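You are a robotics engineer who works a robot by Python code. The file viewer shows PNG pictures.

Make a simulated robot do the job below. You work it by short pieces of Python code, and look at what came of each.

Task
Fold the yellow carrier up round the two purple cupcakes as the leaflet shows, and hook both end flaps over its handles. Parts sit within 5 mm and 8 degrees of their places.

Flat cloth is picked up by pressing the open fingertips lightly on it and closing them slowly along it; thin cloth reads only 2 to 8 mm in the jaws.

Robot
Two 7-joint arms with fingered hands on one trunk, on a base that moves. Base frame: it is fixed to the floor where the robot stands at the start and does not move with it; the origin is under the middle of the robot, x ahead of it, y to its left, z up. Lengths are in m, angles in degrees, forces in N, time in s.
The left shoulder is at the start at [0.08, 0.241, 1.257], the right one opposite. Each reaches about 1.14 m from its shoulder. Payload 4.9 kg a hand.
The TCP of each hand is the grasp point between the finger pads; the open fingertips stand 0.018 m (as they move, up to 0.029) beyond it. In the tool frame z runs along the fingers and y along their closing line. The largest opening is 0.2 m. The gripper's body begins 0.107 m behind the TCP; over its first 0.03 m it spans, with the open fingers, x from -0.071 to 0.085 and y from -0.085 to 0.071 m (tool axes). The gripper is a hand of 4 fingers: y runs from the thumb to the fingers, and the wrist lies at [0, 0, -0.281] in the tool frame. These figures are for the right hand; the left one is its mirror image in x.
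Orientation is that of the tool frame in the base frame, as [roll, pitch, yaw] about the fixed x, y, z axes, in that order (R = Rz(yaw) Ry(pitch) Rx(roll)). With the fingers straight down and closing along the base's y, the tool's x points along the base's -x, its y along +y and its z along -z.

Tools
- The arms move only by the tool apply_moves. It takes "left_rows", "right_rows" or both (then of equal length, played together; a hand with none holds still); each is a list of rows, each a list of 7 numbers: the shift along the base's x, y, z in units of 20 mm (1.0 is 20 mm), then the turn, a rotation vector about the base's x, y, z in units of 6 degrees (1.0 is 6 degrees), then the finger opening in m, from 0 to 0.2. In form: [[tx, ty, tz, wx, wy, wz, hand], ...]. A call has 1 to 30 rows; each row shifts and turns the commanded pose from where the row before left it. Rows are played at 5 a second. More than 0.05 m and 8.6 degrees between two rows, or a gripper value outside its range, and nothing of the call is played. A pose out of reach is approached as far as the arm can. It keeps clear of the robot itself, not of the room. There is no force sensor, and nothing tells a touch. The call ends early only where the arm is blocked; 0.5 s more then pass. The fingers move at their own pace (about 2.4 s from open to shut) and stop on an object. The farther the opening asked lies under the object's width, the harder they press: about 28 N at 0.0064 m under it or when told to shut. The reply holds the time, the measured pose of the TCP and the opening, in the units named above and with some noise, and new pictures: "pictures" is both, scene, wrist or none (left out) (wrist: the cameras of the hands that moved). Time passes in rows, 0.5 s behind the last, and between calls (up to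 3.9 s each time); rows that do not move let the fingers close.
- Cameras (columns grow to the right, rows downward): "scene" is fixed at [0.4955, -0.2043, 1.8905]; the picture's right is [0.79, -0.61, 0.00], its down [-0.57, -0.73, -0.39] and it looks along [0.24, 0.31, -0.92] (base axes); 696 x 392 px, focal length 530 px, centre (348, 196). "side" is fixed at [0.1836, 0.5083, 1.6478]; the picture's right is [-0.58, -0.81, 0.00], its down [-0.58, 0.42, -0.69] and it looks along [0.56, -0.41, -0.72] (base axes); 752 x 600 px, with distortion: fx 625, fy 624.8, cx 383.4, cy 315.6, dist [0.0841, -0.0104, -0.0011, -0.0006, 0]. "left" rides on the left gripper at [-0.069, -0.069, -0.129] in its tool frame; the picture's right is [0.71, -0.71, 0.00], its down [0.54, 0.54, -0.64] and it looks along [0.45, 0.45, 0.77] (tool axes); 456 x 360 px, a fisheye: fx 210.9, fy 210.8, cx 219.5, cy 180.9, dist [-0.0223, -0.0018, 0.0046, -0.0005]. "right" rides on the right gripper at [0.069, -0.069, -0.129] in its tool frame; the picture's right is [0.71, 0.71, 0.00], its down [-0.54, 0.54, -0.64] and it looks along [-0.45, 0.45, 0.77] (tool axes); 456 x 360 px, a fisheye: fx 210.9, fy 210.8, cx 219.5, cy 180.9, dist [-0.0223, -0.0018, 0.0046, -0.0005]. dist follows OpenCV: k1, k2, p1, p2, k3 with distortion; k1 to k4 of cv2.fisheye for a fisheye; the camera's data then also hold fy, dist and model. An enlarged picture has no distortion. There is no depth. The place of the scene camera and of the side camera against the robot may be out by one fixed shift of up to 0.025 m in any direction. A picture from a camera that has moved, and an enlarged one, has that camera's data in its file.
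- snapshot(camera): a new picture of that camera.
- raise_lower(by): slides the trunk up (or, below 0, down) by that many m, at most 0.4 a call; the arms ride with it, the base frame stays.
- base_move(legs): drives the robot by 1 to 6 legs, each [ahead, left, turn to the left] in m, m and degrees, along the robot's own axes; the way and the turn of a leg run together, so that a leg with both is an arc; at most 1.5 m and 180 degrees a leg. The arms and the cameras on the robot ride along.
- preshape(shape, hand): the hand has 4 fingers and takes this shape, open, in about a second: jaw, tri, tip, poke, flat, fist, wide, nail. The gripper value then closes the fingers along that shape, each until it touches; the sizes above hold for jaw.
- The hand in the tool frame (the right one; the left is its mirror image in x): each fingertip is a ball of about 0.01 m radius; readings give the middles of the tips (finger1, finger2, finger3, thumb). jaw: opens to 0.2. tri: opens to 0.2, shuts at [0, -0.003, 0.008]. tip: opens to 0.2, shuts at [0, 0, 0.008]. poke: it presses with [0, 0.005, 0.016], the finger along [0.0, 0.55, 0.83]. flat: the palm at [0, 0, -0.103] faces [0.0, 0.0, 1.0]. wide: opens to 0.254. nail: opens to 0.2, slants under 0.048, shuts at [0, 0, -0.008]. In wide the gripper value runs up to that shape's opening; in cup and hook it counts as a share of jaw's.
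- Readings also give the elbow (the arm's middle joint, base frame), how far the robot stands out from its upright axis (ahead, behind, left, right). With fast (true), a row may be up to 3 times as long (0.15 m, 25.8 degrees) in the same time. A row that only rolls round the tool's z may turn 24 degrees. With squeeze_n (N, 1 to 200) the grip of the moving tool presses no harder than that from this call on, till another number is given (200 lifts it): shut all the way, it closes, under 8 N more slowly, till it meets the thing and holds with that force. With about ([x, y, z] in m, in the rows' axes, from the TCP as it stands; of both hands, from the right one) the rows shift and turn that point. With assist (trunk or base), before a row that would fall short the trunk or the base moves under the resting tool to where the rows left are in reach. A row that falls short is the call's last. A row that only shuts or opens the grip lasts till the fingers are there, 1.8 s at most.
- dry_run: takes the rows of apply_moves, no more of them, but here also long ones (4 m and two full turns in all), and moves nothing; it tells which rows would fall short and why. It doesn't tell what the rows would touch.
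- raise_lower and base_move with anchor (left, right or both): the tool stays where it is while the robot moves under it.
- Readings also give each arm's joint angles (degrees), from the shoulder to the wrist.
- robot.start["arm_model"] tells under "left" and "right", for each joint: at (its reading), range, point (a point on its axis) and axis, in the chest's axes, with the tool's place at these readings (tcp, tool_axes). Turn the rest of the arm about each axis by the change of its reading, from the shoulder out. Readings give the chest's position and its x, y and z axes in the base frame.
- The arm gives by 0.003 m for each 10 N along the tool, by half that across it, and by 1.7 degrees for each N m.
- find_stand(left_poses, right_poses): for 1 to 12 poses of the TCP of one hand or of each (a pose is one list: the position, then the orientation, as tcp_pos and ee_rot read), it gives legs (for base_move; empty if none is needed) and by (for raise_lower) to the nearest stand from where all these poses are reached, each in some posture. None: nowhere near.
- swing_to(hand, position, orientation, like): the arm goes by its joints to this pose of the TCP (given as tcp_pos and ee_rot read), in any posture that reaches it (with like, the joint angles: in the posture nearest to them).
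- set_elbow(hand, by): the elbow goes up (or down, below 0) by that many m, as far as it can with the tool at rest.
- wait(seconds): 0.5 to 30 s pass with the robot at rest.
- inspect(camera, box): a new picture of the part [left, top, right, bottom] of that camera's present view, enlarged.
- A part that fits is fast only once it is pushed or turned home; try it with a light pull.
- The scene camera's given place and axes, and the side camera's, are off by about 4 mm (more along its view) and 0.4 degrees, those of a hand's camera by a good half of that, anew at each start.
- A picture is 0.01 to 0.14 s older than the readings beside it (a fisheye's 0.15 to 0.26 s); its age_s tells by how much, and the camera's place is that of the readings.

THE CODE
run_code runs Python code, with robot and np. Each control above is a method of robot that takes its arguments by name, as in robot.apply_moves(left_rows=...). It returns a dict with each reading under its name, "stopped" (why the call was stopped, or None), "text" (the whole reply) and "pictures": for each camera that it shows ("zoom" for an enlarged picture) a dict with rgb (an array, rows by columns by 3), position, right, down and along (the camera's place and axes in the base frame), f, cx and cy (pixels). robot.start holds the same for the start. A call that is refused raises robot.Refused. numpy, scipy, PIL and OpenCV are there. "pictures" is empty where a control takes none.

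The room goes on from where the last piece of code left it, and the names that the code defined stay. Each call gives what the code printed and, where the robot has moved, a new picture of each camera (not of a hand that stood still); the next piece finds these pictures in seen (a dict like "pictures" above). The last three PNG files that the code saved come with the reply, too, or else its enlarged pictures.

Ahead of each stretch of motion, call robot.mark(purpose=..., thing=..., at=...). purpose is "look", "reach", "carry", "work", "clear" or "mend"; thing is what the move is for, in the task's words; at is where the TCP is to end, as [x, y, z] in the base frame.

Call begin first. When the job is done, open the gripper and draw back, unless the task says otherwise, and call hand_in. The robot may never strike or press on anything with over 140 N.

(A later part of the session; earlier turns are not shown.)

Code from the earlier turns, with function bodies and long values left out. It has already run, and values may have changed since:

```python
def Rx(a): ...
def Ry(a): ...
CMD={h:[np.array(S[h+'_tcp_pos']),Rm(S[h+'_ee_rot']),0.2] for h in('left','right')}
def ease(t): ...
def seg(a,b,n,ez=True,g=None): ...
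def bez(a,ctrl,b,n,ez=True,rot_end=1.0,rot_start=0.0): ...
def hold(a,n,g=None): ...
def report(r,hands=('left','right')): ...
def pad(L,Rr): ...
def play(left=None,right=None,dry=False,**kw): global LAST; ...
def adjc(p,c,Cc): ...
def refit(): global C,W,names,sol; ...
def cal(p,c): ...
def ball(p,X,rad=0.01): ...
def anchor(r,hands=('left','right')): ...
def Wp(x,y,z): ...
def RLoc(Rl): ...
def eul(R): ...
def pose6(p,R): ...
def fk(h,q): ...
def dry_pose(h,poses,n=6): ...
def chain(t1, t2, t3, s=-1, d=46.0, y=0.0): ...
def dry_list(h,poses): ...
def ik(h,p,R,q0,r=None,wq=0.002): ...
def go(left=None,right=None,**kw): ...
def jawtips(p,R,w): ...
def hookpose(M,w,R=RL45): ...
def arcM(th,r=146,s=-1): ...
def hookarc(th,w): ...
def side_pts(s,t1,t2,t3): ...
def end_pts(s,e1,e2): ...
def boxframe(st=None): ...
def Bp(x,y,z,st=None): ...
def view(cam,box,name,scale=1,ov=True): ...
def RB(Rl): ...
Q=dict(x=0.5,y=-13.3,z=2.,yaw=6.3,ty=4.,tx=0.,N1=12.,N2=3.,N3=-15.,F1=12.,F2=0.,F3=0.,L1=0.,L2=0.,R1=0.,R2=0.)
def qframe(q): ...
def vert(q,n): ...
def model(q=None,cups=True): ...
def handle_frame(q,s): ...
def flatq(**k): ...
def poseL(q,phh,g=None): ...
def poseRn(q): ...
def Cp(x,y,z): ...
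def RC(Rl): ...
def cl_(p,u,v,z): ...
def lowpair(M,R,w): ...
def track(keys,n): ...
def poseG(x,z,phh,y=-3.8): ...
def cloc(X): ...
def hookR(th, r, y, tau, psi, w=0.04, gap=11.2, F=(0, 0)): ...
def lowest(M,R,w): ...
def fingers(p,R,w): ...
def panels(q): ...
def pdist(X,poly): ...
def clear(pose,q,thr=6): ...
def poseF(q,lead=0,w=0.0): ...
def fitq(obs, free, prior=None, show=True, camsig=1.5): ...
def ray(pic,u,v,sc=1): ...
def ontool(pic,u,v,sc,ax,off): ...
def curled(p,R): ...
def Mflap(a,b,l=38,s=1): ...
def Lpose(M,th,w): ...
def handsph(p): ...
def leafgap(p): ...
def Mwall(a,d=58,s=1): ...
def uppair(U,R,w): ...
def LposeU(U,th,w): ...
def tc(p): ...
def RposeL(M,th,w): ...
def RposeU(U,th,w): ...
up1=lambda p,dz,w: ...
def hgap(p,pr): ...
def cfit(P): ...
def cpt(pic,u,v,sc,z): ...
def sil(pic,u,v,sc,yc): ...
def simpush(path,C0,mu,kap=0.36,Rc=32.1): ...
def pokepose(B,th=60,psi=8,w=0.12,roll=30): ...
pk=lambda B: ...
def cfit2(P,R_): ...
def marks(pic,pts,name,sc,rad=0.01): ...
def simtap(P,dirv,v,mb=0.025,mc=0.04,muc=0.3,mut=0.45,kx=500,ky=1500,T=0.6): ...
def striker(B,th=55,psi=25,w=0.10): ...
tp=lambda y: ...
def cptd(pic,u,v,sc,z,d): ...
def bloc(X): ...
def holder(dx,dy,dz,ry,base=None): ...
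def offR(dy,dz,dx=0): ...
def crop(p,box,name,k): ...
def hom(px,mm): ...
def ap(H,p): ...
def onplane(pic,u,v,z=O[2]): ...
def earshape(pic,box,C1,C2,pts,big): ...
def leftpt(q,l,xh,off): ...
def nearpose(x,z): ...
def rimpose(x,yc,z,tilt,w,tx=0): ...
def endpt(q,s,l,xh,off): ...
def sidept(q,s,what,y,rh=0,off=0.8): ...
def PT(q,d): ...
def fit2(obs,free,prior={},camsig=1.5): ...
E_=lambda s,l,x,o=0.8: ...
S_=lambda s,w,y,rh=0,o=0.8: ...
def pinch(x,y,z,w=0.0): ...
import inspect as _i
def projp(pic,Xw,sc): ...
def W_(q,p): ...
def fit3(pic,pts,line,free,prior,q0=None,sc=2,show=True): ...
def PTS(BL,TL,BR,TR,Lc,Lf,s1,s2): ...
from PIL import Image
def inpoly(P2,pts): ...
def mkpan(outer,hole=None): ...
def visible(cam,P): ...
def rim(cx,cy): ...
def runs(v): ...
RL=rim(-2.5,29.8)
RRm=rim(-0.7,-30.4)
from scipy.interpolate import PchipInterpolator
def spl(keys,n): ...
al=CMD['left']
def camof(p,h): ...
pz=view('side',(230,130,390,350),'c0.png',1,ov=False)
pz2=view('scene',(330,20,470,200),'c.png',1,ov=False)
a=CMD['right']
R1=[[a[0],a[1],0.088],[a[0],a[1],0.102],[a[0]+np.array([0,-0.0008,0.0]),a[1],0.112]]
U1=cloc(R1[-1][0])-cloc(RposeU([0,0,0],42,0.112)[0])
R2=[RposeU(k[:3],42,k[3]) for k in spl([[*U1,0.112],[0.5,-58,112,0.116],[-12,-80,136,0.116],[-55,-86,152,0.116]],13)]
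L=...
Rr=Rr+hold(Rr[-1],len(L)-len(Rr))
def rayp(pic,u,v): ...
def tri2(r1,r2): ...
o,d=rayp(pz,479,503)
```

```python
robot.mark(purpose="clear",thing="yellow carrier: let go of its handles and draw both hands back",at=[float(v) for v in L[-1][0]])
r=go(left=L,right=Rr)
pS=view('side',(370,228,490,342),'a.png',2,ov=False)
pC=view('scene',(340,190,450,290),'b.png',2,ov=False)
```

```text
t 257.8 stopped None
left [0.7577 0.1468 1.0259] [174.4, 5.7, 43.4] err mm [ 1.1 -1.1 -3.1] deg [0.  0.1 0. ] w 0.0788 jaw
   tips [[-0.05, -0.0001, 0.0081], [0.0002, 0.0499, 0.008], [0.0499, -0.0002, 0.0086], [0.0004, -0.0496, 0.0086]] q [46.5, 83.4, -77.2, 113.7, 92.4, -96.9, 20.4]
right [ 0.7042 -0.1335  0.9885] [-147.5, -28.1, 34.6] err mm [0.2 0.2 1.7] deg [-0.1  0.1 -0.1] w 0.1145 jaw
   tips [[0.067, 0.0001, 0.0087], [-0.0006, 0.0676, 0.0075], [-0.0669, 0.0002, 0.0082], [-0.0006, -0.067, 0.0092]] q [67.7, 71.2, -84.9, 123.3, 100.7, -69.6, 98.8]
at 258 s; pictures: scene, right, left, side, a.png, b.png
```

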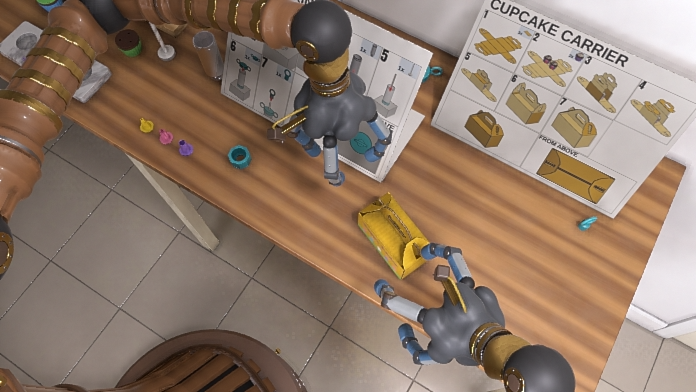

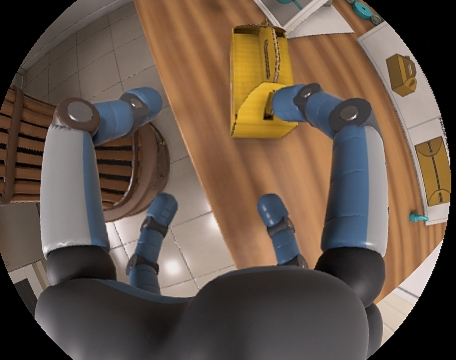

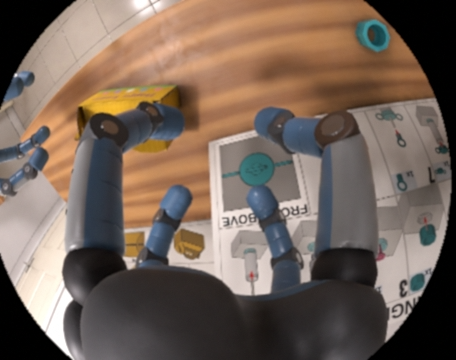

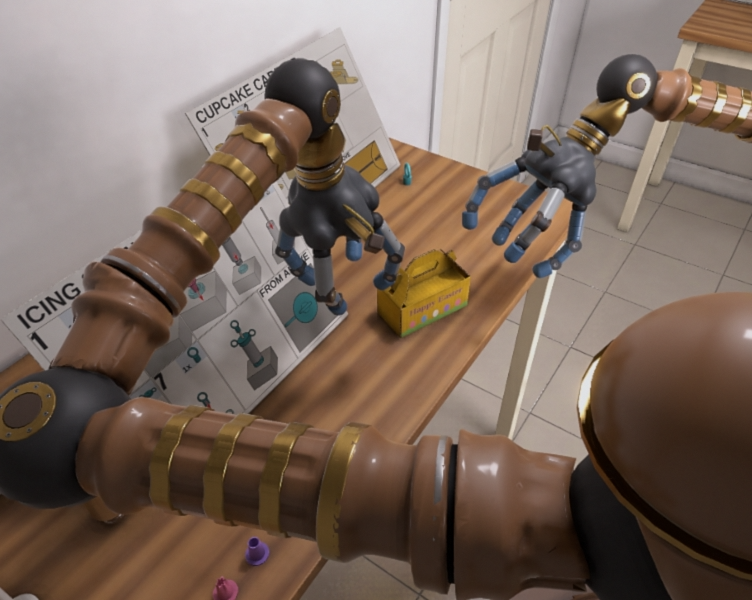

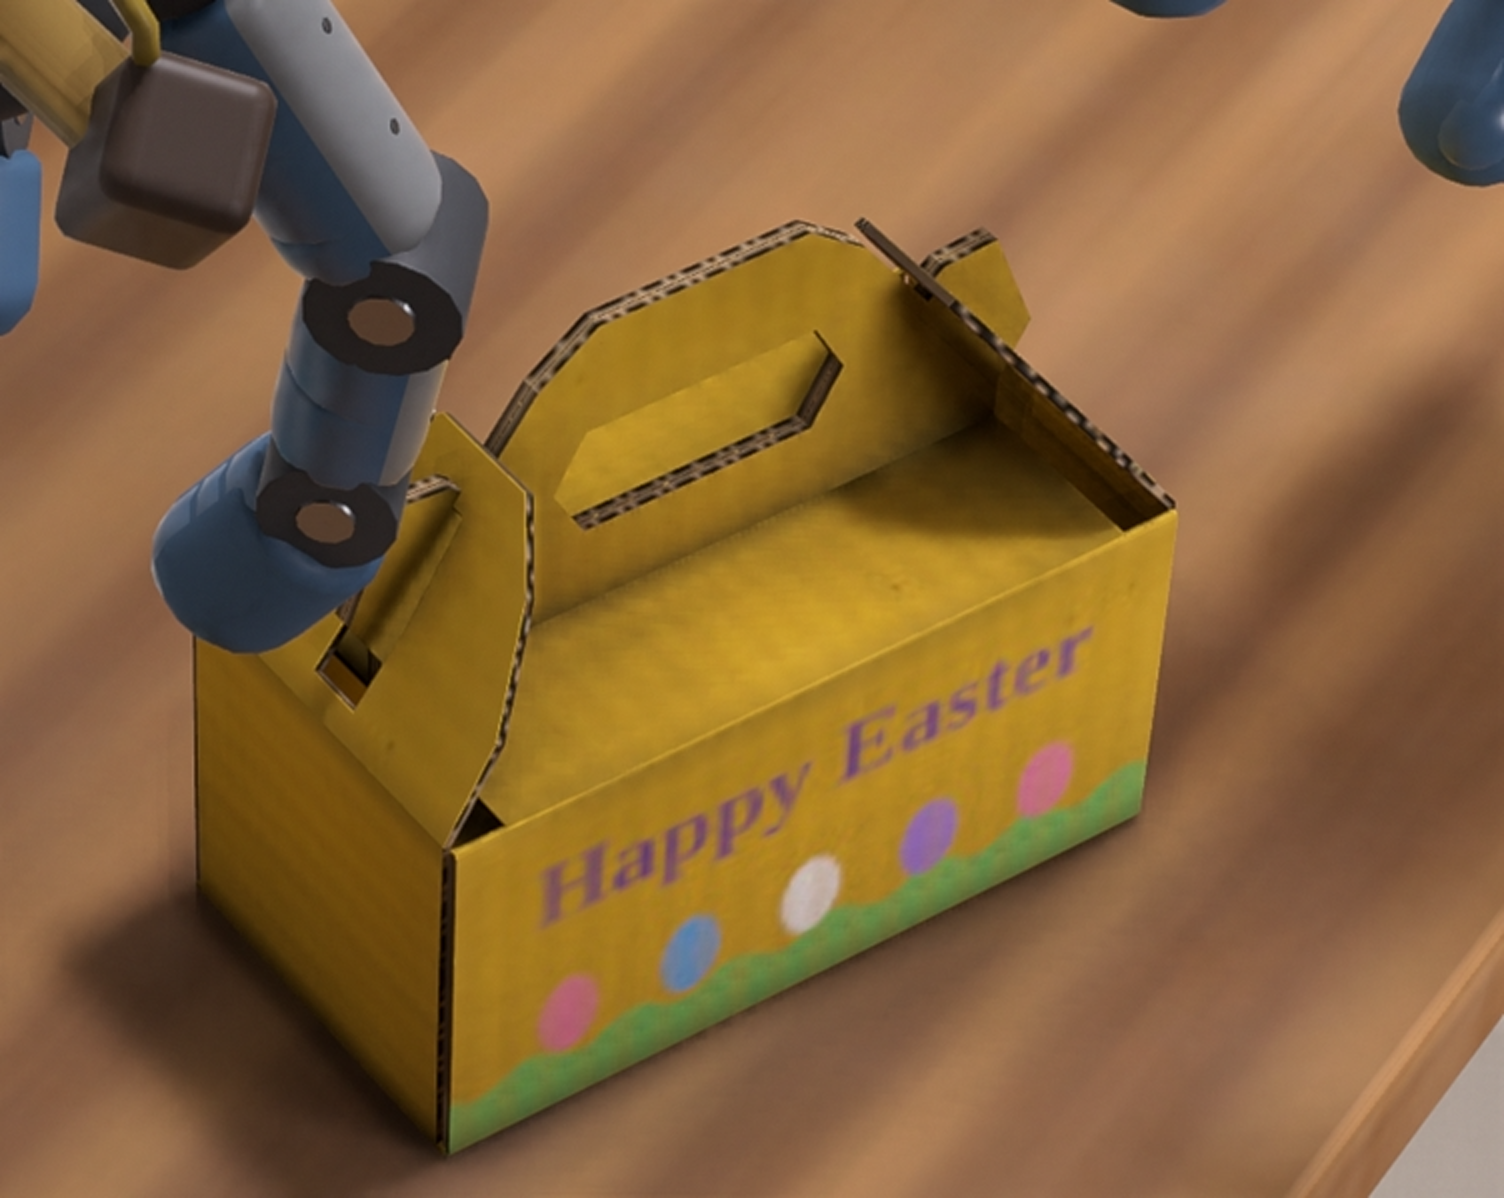

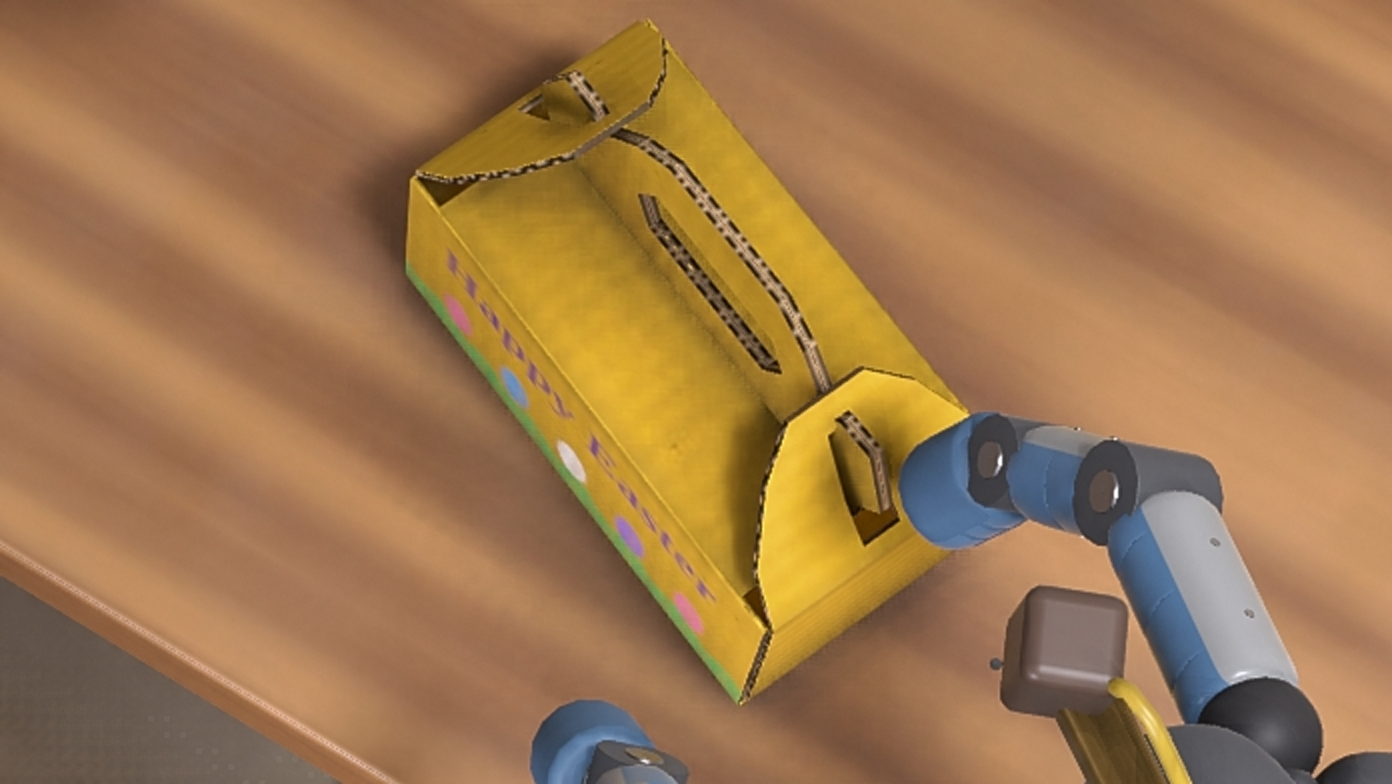

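```python
pL=view('left',(120,75,195,160),'a.png',3,ov=False)
pR=view('right',(225,70,300,145),'b.png',3,ov=False)
view('side',(435,238,475,285),'c.png',2,ov=False)
```

```text
at 258 s; pictures: a.png, b.png, c.png
```

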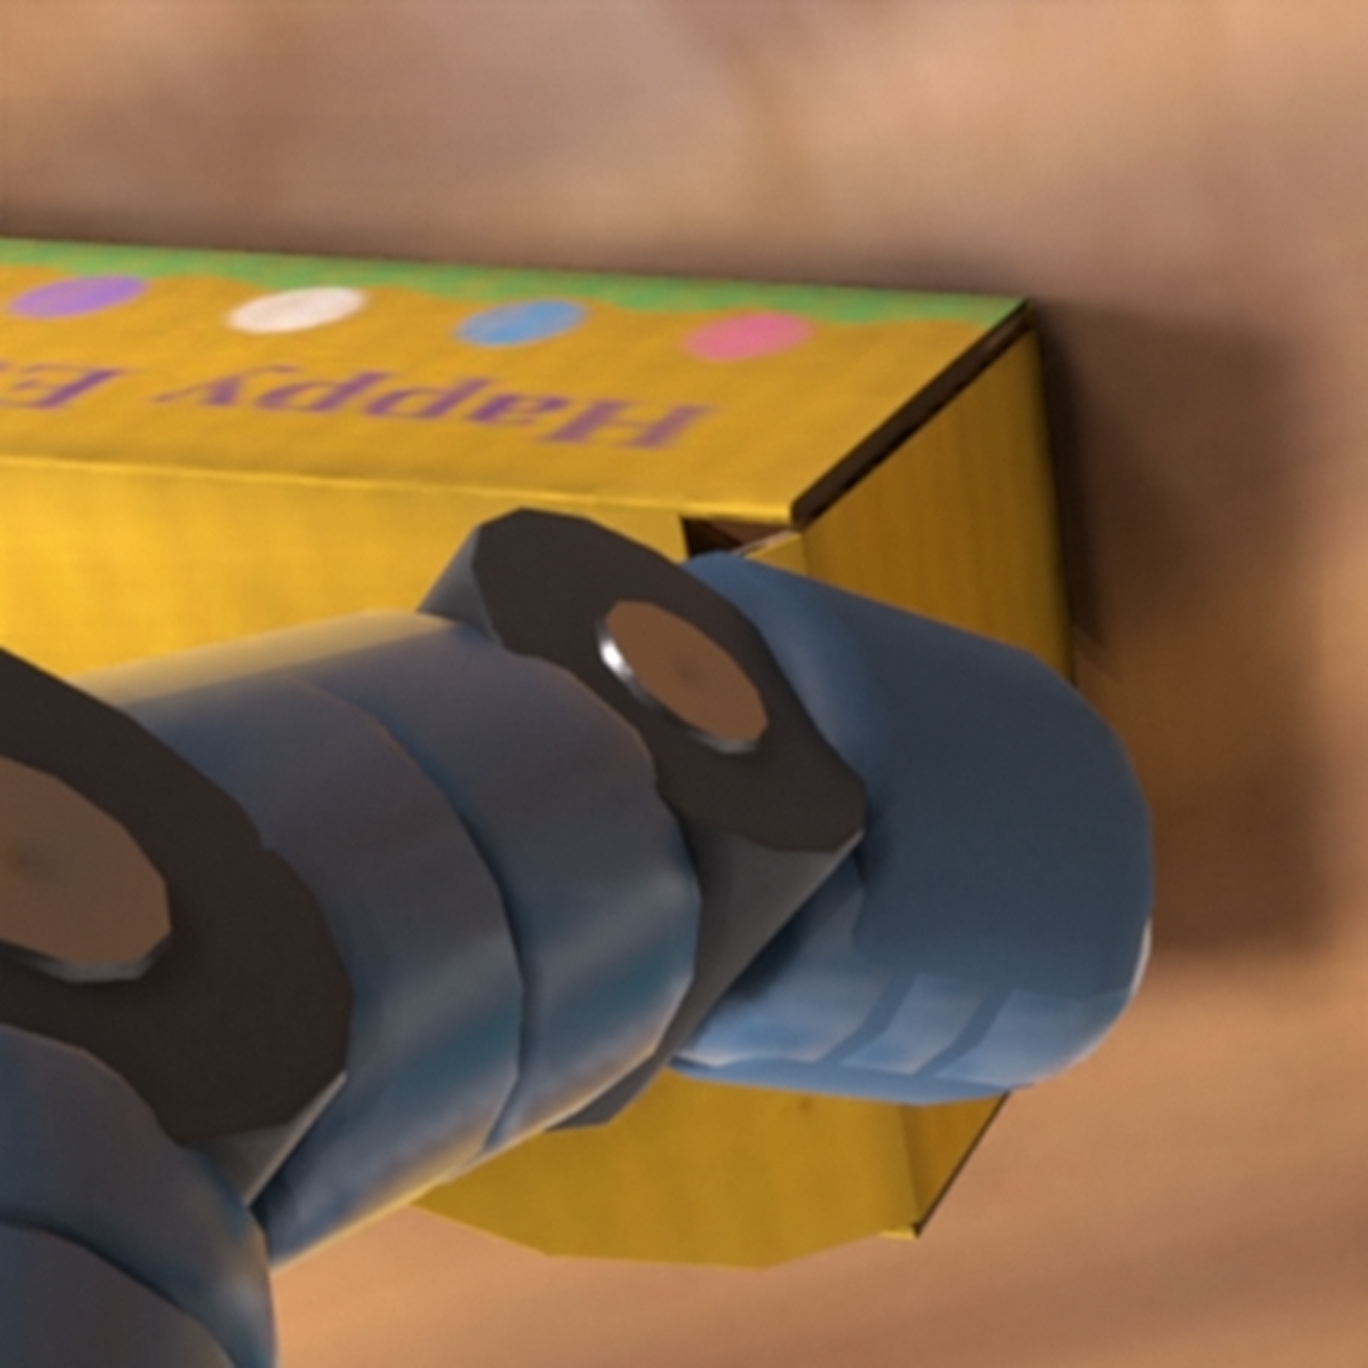

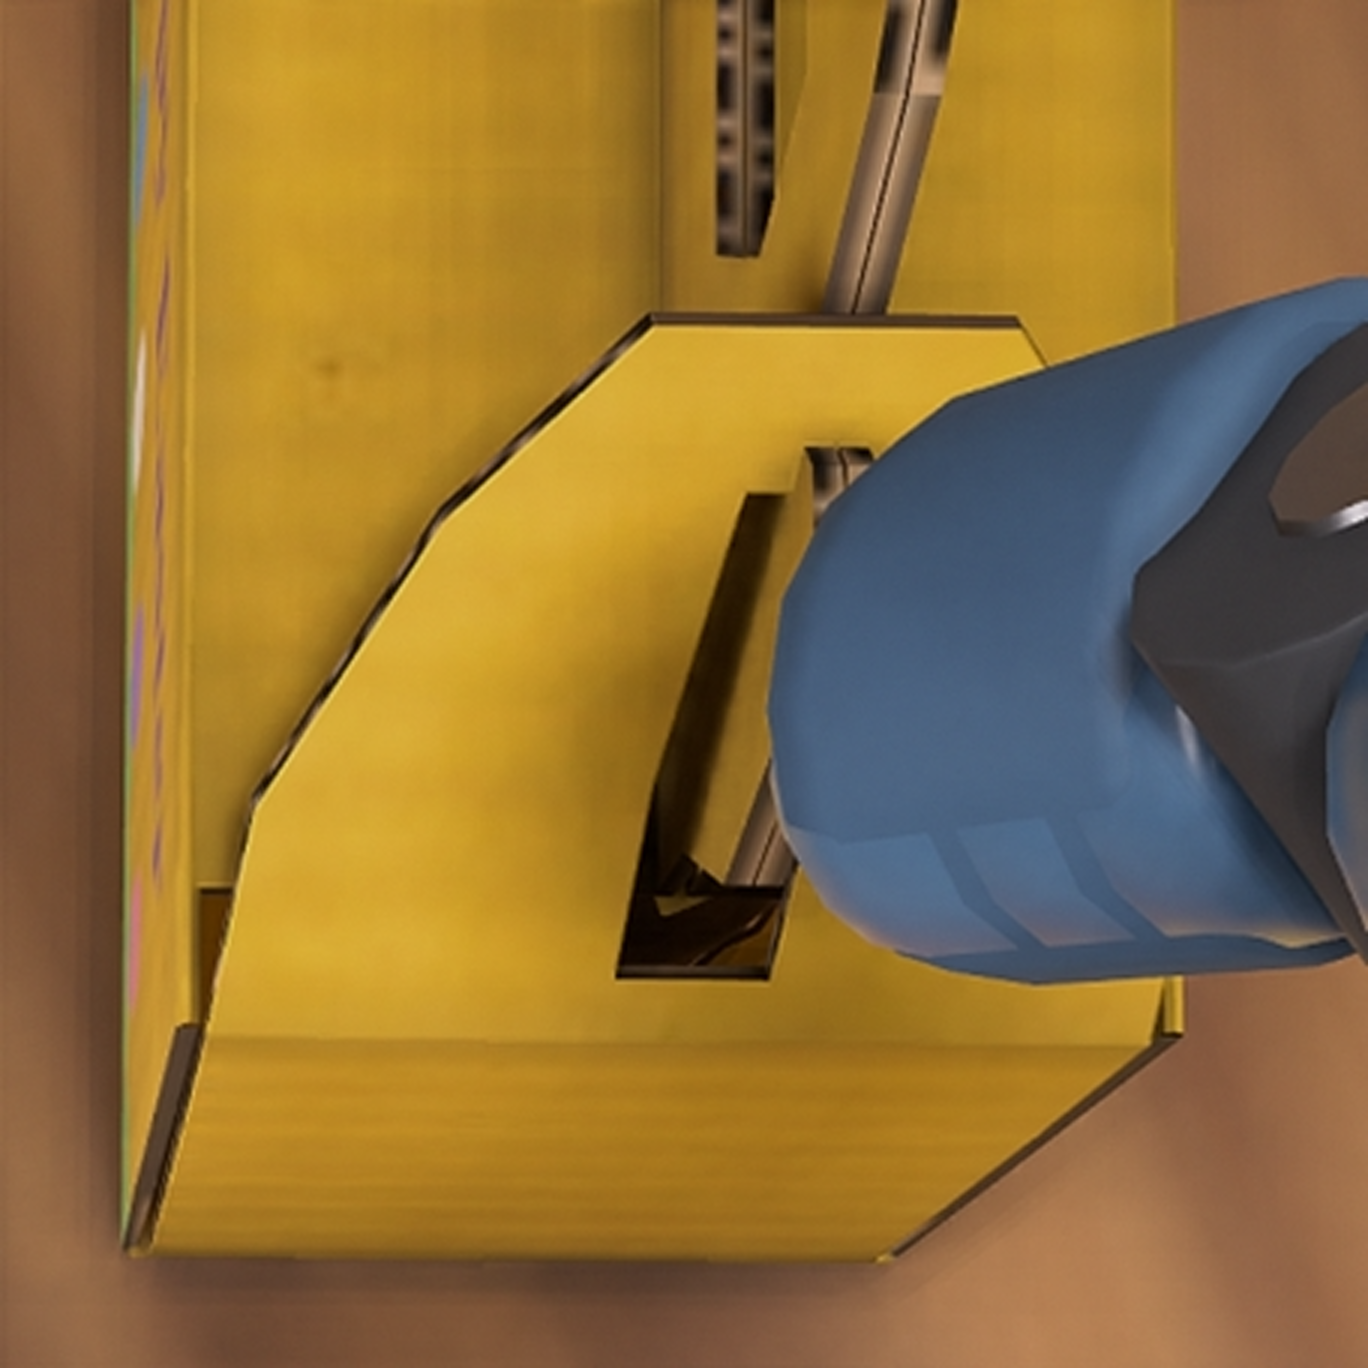

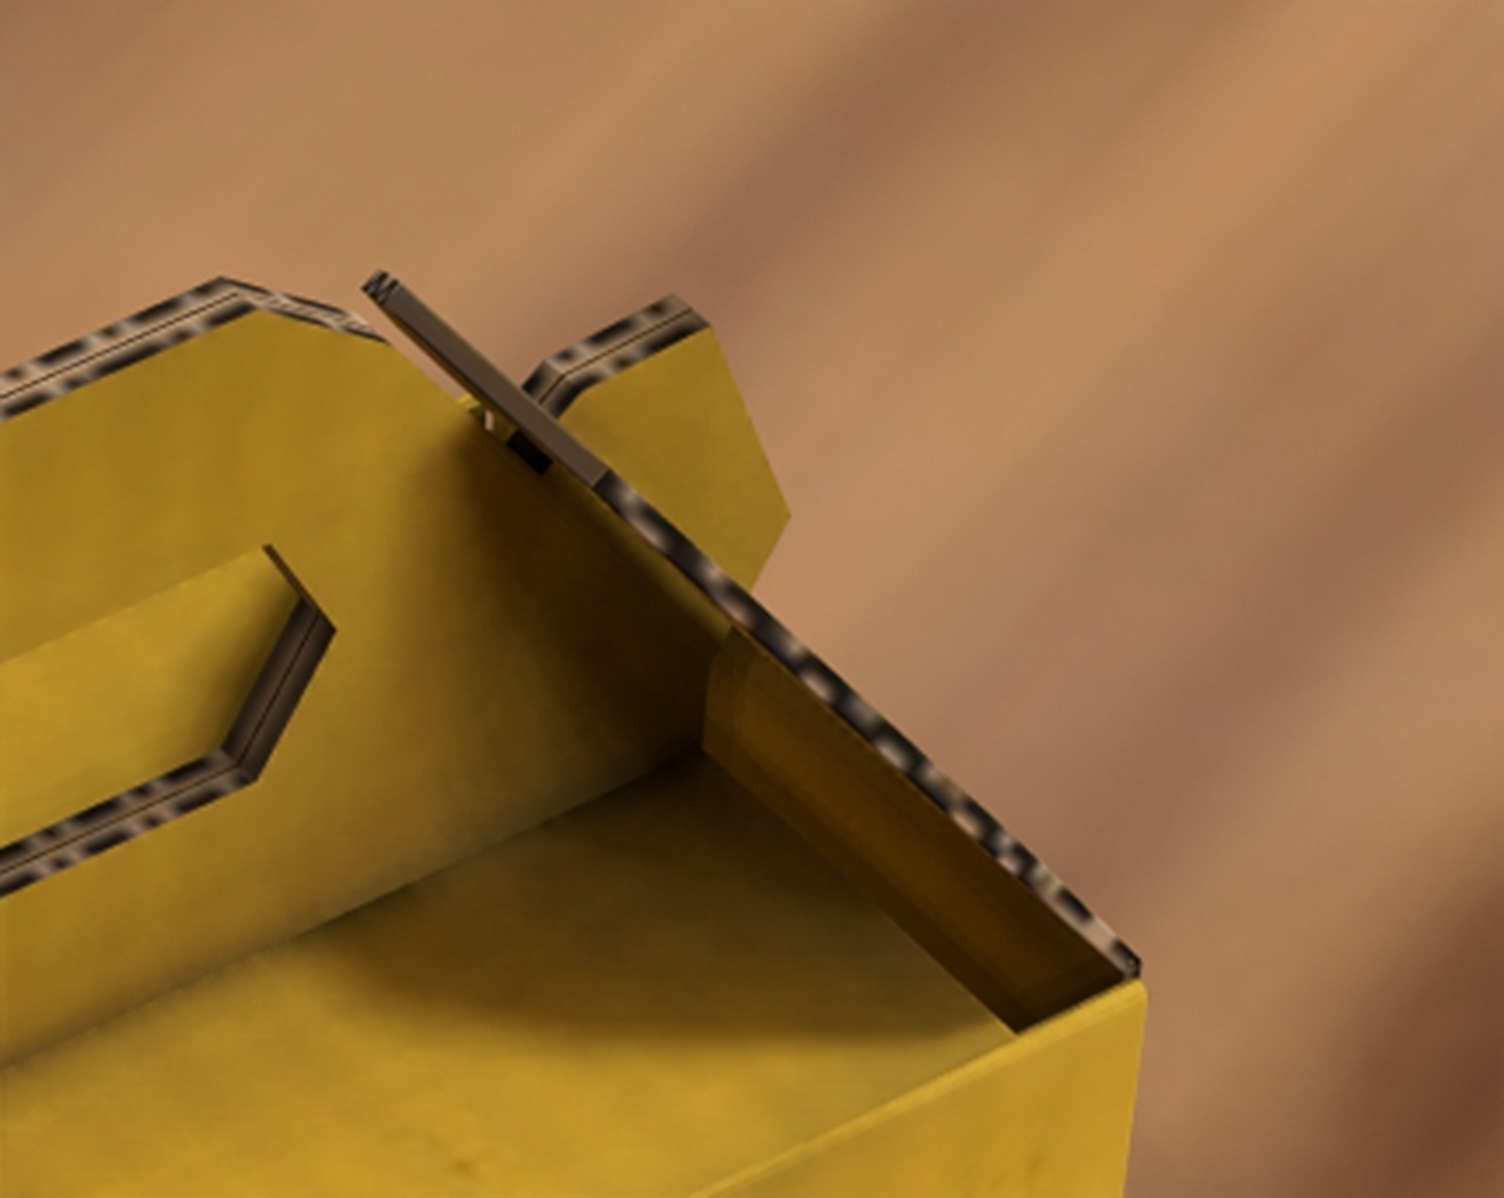

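```python
def bright(n,top=140,g=0.6):
    im=np.array(Image.open(n).convert('RGB')).astype(float)
    Image.fromarray(np.clip(255*(im/top)**g,0,255).astype('uint8')).save(n)
pL2=view('left',(146,96,174,124),'a.png',3,ov=False); bright('a.png',150)
pR2=view('right',(248,108,276,136),'b.png',3,ov=False); bright('b.png',110)
print(np.round(cloc(np.array(pL['position'])),1),np.round(cloc(np.array(pR['position'])),1))
for nm,u,v,z in [('foot near',124,1250,-1.5),('foot far',892,1260,-1.5),('rim near end',180,1024,66.5),('rim far end',1183,1034,66.5),('slot n',616,979,71.2),('slot f',770,979,71.2)]:
    print('R',nm,np.round(cpt(pR,u,v,3,z),1))
for nm,u,v,z in [('foot near',1028,297,-1.5),('rim near end',792,518,66.5),('rim far end',917,1238,66.5),('roof end',681,516,66.5)]:
    print('L',nm,np.round(cpt(pL,u,v,3,z),1))
```

```text
[-108.9  172.1  291.9] [ -55.  -140.6  285.6]
R foot near [-38.6 -69.3  -1.5]
R foot far [ 34.7 -70.5  -1.5]
R rim near end [-38.3 -69.6  66.5]
R rim far end [ 34.9 -70.5  66.5]
R slot n [ -7.5 -67.9  71.2]
R slot f [  3.5 -68.   71.2]
L foot near [-36.2  69.4  -1.5]
L rim near end [-34.7  69.8  66.5]
L rim far end [36.8 69.1 66.5]
L roof end [-34.4  59.7  66.5]
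at 258 s; pictures: a.png, b.png
```

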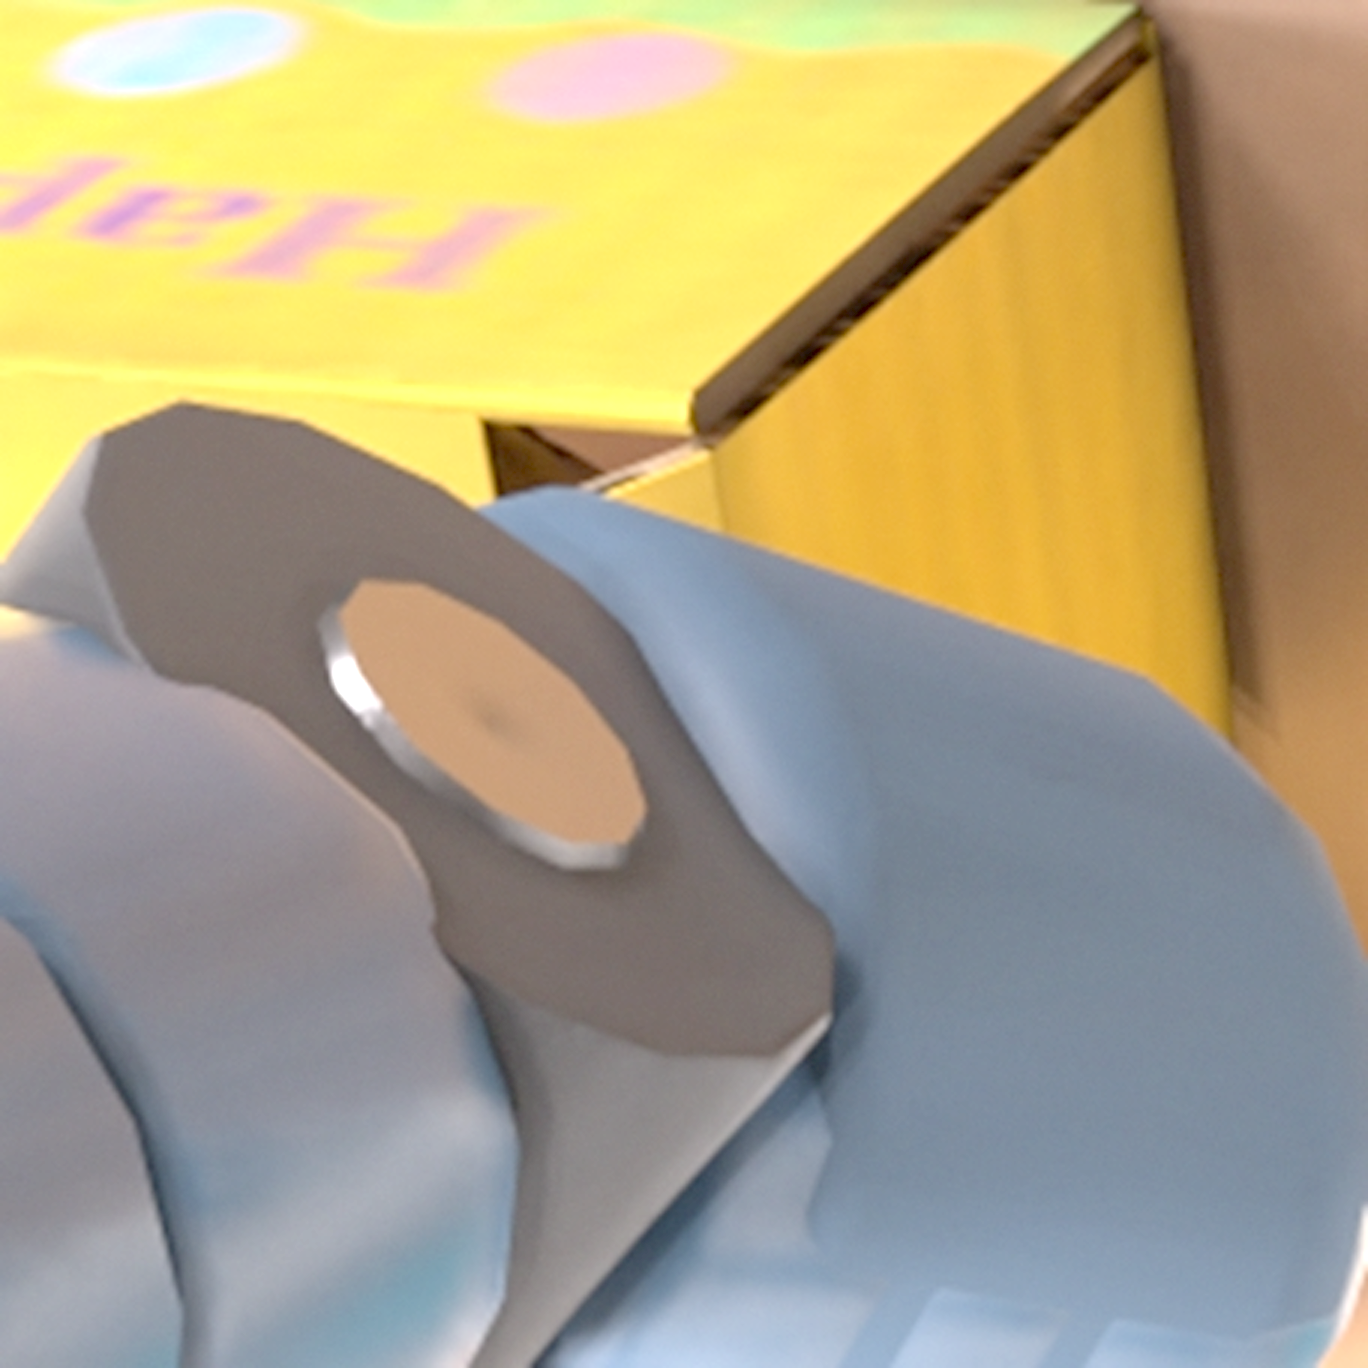

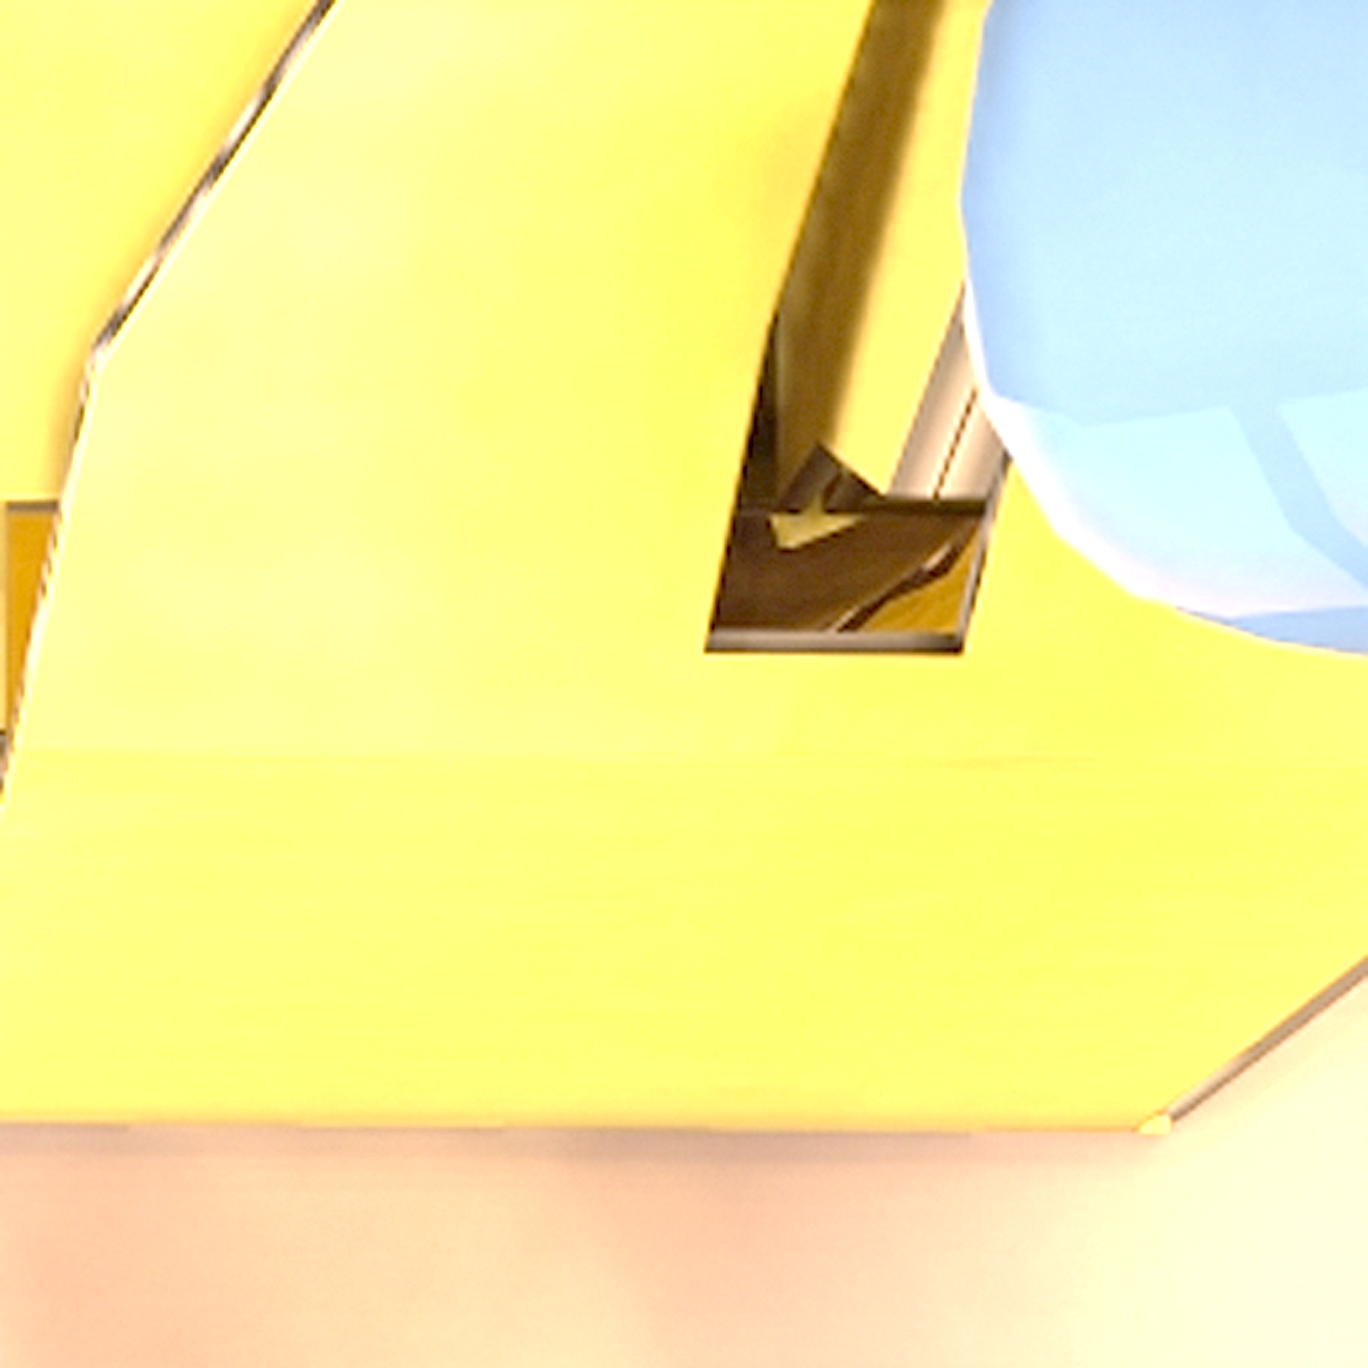

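```python
off=np.array([-1.9,0.2])
for u,v in [(848,631),(890,598),(935,575),(972,528)]:
    p=np.array(cpt(pR2,u,v,3,28))[:2]-off
    d=p-np.array([-0.7,-30.4]); print('R rim',np.round(p,1),'r from last place',round(np.hypot(*d),1),'angle',round(np.degrees(np.arctan2(d[1],d[0]))))
for z in (28,33,38):
  for u,v in [(528,430),(570,452),(605,470),(660,440)]:
    p=np.array(cpt(pL2,u,v,3,z))[:2]-np.array([0.8,-0.6])
    d=p-np.array([-2.7,29.8]); print('L',z,np.round(p,1),round(np.hypot(*d),1),round(np.degrees(np.arctan2(d[1],d[0]))))
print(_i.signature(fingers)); f=fingers(CMD['left'][0],CMD['left'][1],0.08) if len(_i.signature(fingers).parameters)==3 else fingers(CMD['left'])
print(type(f), {k:np.shape(v) for k,v in f.items()} if isinstance(f,dict) else np.shape(f))
```

```text
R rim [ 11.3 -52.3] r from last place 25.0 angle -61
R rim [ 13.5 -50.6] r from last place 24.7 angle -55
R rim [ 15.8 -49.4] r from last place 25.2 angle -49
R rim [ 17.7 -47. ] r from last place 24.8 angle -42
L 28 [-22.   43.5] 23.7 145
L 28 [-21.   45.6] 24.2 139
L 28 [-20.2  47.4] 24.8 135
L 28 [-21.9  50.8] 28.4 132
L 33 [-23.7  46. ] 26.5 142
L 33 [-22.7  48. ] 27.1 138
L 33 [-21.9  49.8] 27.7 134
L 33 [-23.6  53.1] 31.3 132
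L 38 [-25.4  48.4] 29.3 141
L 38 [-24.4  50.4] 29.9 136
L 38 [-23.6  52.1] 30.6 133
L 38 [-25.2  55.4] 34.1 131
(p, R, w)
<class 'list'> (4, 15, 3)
at 258 s; pictures: none, as the robot has not moved
```

```python
def fingvis(pose,cam_b,Pb):
    F=np.array(fingers(pose[0],pose[1],pose[2])).reshape(-1,3)
    ok=np.ones(len(Pb),bool)
    for i,P in enumerate(Pb):
        d=P-cam_b; t=np.clip((F-cam_b)@d/(d@d),0,1); dist=np.linalg.norm(F-cam_b-t[:,None]*d,axis=1)
        ok[i]=dist.min()>0.016
    return ok
RLb=np.array([W_(Q,p) for p in RL])
res=[]
for x in (-10,-30,-50,-70):
  for y in (180,200,220,240,260):
    for z in (190,220,250):
      for w in (0.116,0.16,0.2):
        p=pinch(x,y,z,w); cam=camof(p,'left'); v=visible(cam,RL)
        if not v.any(): continue
        cb=p[0]+p[1]@np.array([-0.069,-0.069,-0.129])
        idx=np.where(v)[0]; v[idx]=fingvis(p,cb,RLb[idx])
        if v.sum()>2: res.append((int(v.sum()),x,y,z,w,runs(v)))
for r_ in sorted(res,reverse=True)[:30]: print(r_)
```

```text
(7, -10, 200, 250, 0.2, [(30, 40), (62, 62)])
(7, -10, 200, 250, 0.16, [(30, 40), (62, 62)])
(6, -10, 240, 250, 0.2, [(18, 24), (42, 44)])
(6, -10, 220, 220, 0.2, [(18, 26), (44, 44)])
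(6, -10, 200, 220, 0.2, [(26, 34), (54, 54)])
(6, -10, 200, 220, 0.16, [(26, 34), (54, 54)])
(6, -10, 180, 250, 0.2, [(36, 44), (48, 48)])
(6, -10, 180, 250, 0.16, [(36, 44), (48, 48)])
(6, -10, 180, 220, 0.2, [(32, 42)])
(6, -10, 180, 220, 0.16, [(32, 42)])
(6, -30, 240, 250, 0.2, [(18, 24), (42, 44)])
(6, -30, 240, 250, 0.16, [(18, 24), (42, 44)])
(6, -30, 220, 250, 0.2, [(24, 32), (52, 52)])
(6, -30, 220, 250, 0.16, [(24, 32), (52, 52)])
(6, -30, 220, 220, 0.2, [(18, 26), (44, 44)])
(6, -30, 220, 220, 0.16, [(18, 26), (44, 44)])
(6, -30, 200, 220, 0.2, [(26, 34), (54, 54)])
(6, -30, 200, 220, 0.16, [(26, 34), (54, 54)])
(6, -30, 180, 250, 0.2, [(36, 36), (40, 48)])
(6, -30, 180, 250, 0.16, [(36, 36), (40, 48)])
(6, -30, 180, 220, 0.2, [(32, 42)])
(6, -30, 180, 220, 0.16, [(32, 42)])
(6, -50, 220, 220, 0.2, [(18, 26), (44, 44)])
(6, -50, 220, 220, 0.16, [(18, 26), (44, 44)])
(6, -50, 220, 190, 0.2, [(12, 18), (36, 36), (134, 134)])
(6, -50, 220, 190, 0.16, [(12, 18), (36, 36), (134, 134)])
(6, -50, 200, 250, 0.2, [(30, 40)])
(6, -50, 200, 250, 0.16, [(30, 40)])
(6, -50, 180, 250, 0.2, [(36, 46)])
(6, -50, 180, 250, 0.16, [(36, 46)])
at 258 s; pictures: none, as the robot has not moved
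```

```python
al=CMD['left']; a=CMD['right']
bl=pinch(-50,200,230,0.17); b=RposeU([-115,-130,225],42,0.17)
n=8
L=seg(al,bl,n); Rr=seg(a,b,n)
L=[[p[0],p[1],min(0.17,0.08+0.016*(i+1))] for i,p in enumerate(L)]
Rr=[[p[0],p[1],min(0.17,0.116+0.010*(i+1))] for i,p in enumerate(Rr)]
for p,q in zip(L,Rr): print(clear(p,Q,15),'|',clear(q,Q,15))
robot.mark(purpose="clear",thing="yellow carrier: draw both open hands well back",at=[float(v) for v in bl[0]])
r=go(left=L,right=Rr)
pS=view('side',(370,228,490,342),'a.png',2,ov=False)
pC=view('scene',(340,185,450,285),'b.png',2,ov=False)
```

```text
finger z 148 body z 267  | finger z 79 body z 153 
finger z 155 body z 275  | finger z 83 body z 160 
finger z 166 body z 286  | finger z 91 body z 169 
finger z 178 body z 299  | finger z 99 body z 181 
finger z 190 body z 312  | finger z 108 body z 192 
finger z 201 body z 323  | finger z 117 body z 201 
finger z 209 body z 331  | finger z 124 body z 208 
finger z 212 body z 334  | finger z 126 body z 211 
t 260.5 stopped None
left [0.7199 0.1935 1.0973] [174.4, 5.7, 43.4] err mm [-0.3 -0.6 -1.7] deg [0.  0.1 0. ] w 0.1702 jaw
   tips [[-0.0943, -0.0002, 0.008], [-0.0001, 0.0935, 0.0084], [0.0942, -0.0001, 0.0092], [-0.0001, -0.0944, 0.0098]] q [53.0, 87.6, -71.5, 118.4, 100.3, -100.1, 20.3]
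right [ 0.6428 -0.1881  1.0476] [-147.5, -28.1, 34.6] err mm [0.7 1.7 0.5] deg [-0.1  0.1 -0.1] w 0.1703 jaw
   tips [[0.0951, 0.0002, 0.0073], [-0.0003, 0.0944, 0.0085], [-0.0948, 0.0, 0.0093], [-0.0001, -0.0955, 0.0074]] q [77.9, 73.5, -79.9, 131.0, 108.6, -74.2, 98.2]
at 260 s; pictures: scene, right, left, side, a.png, b.png
```

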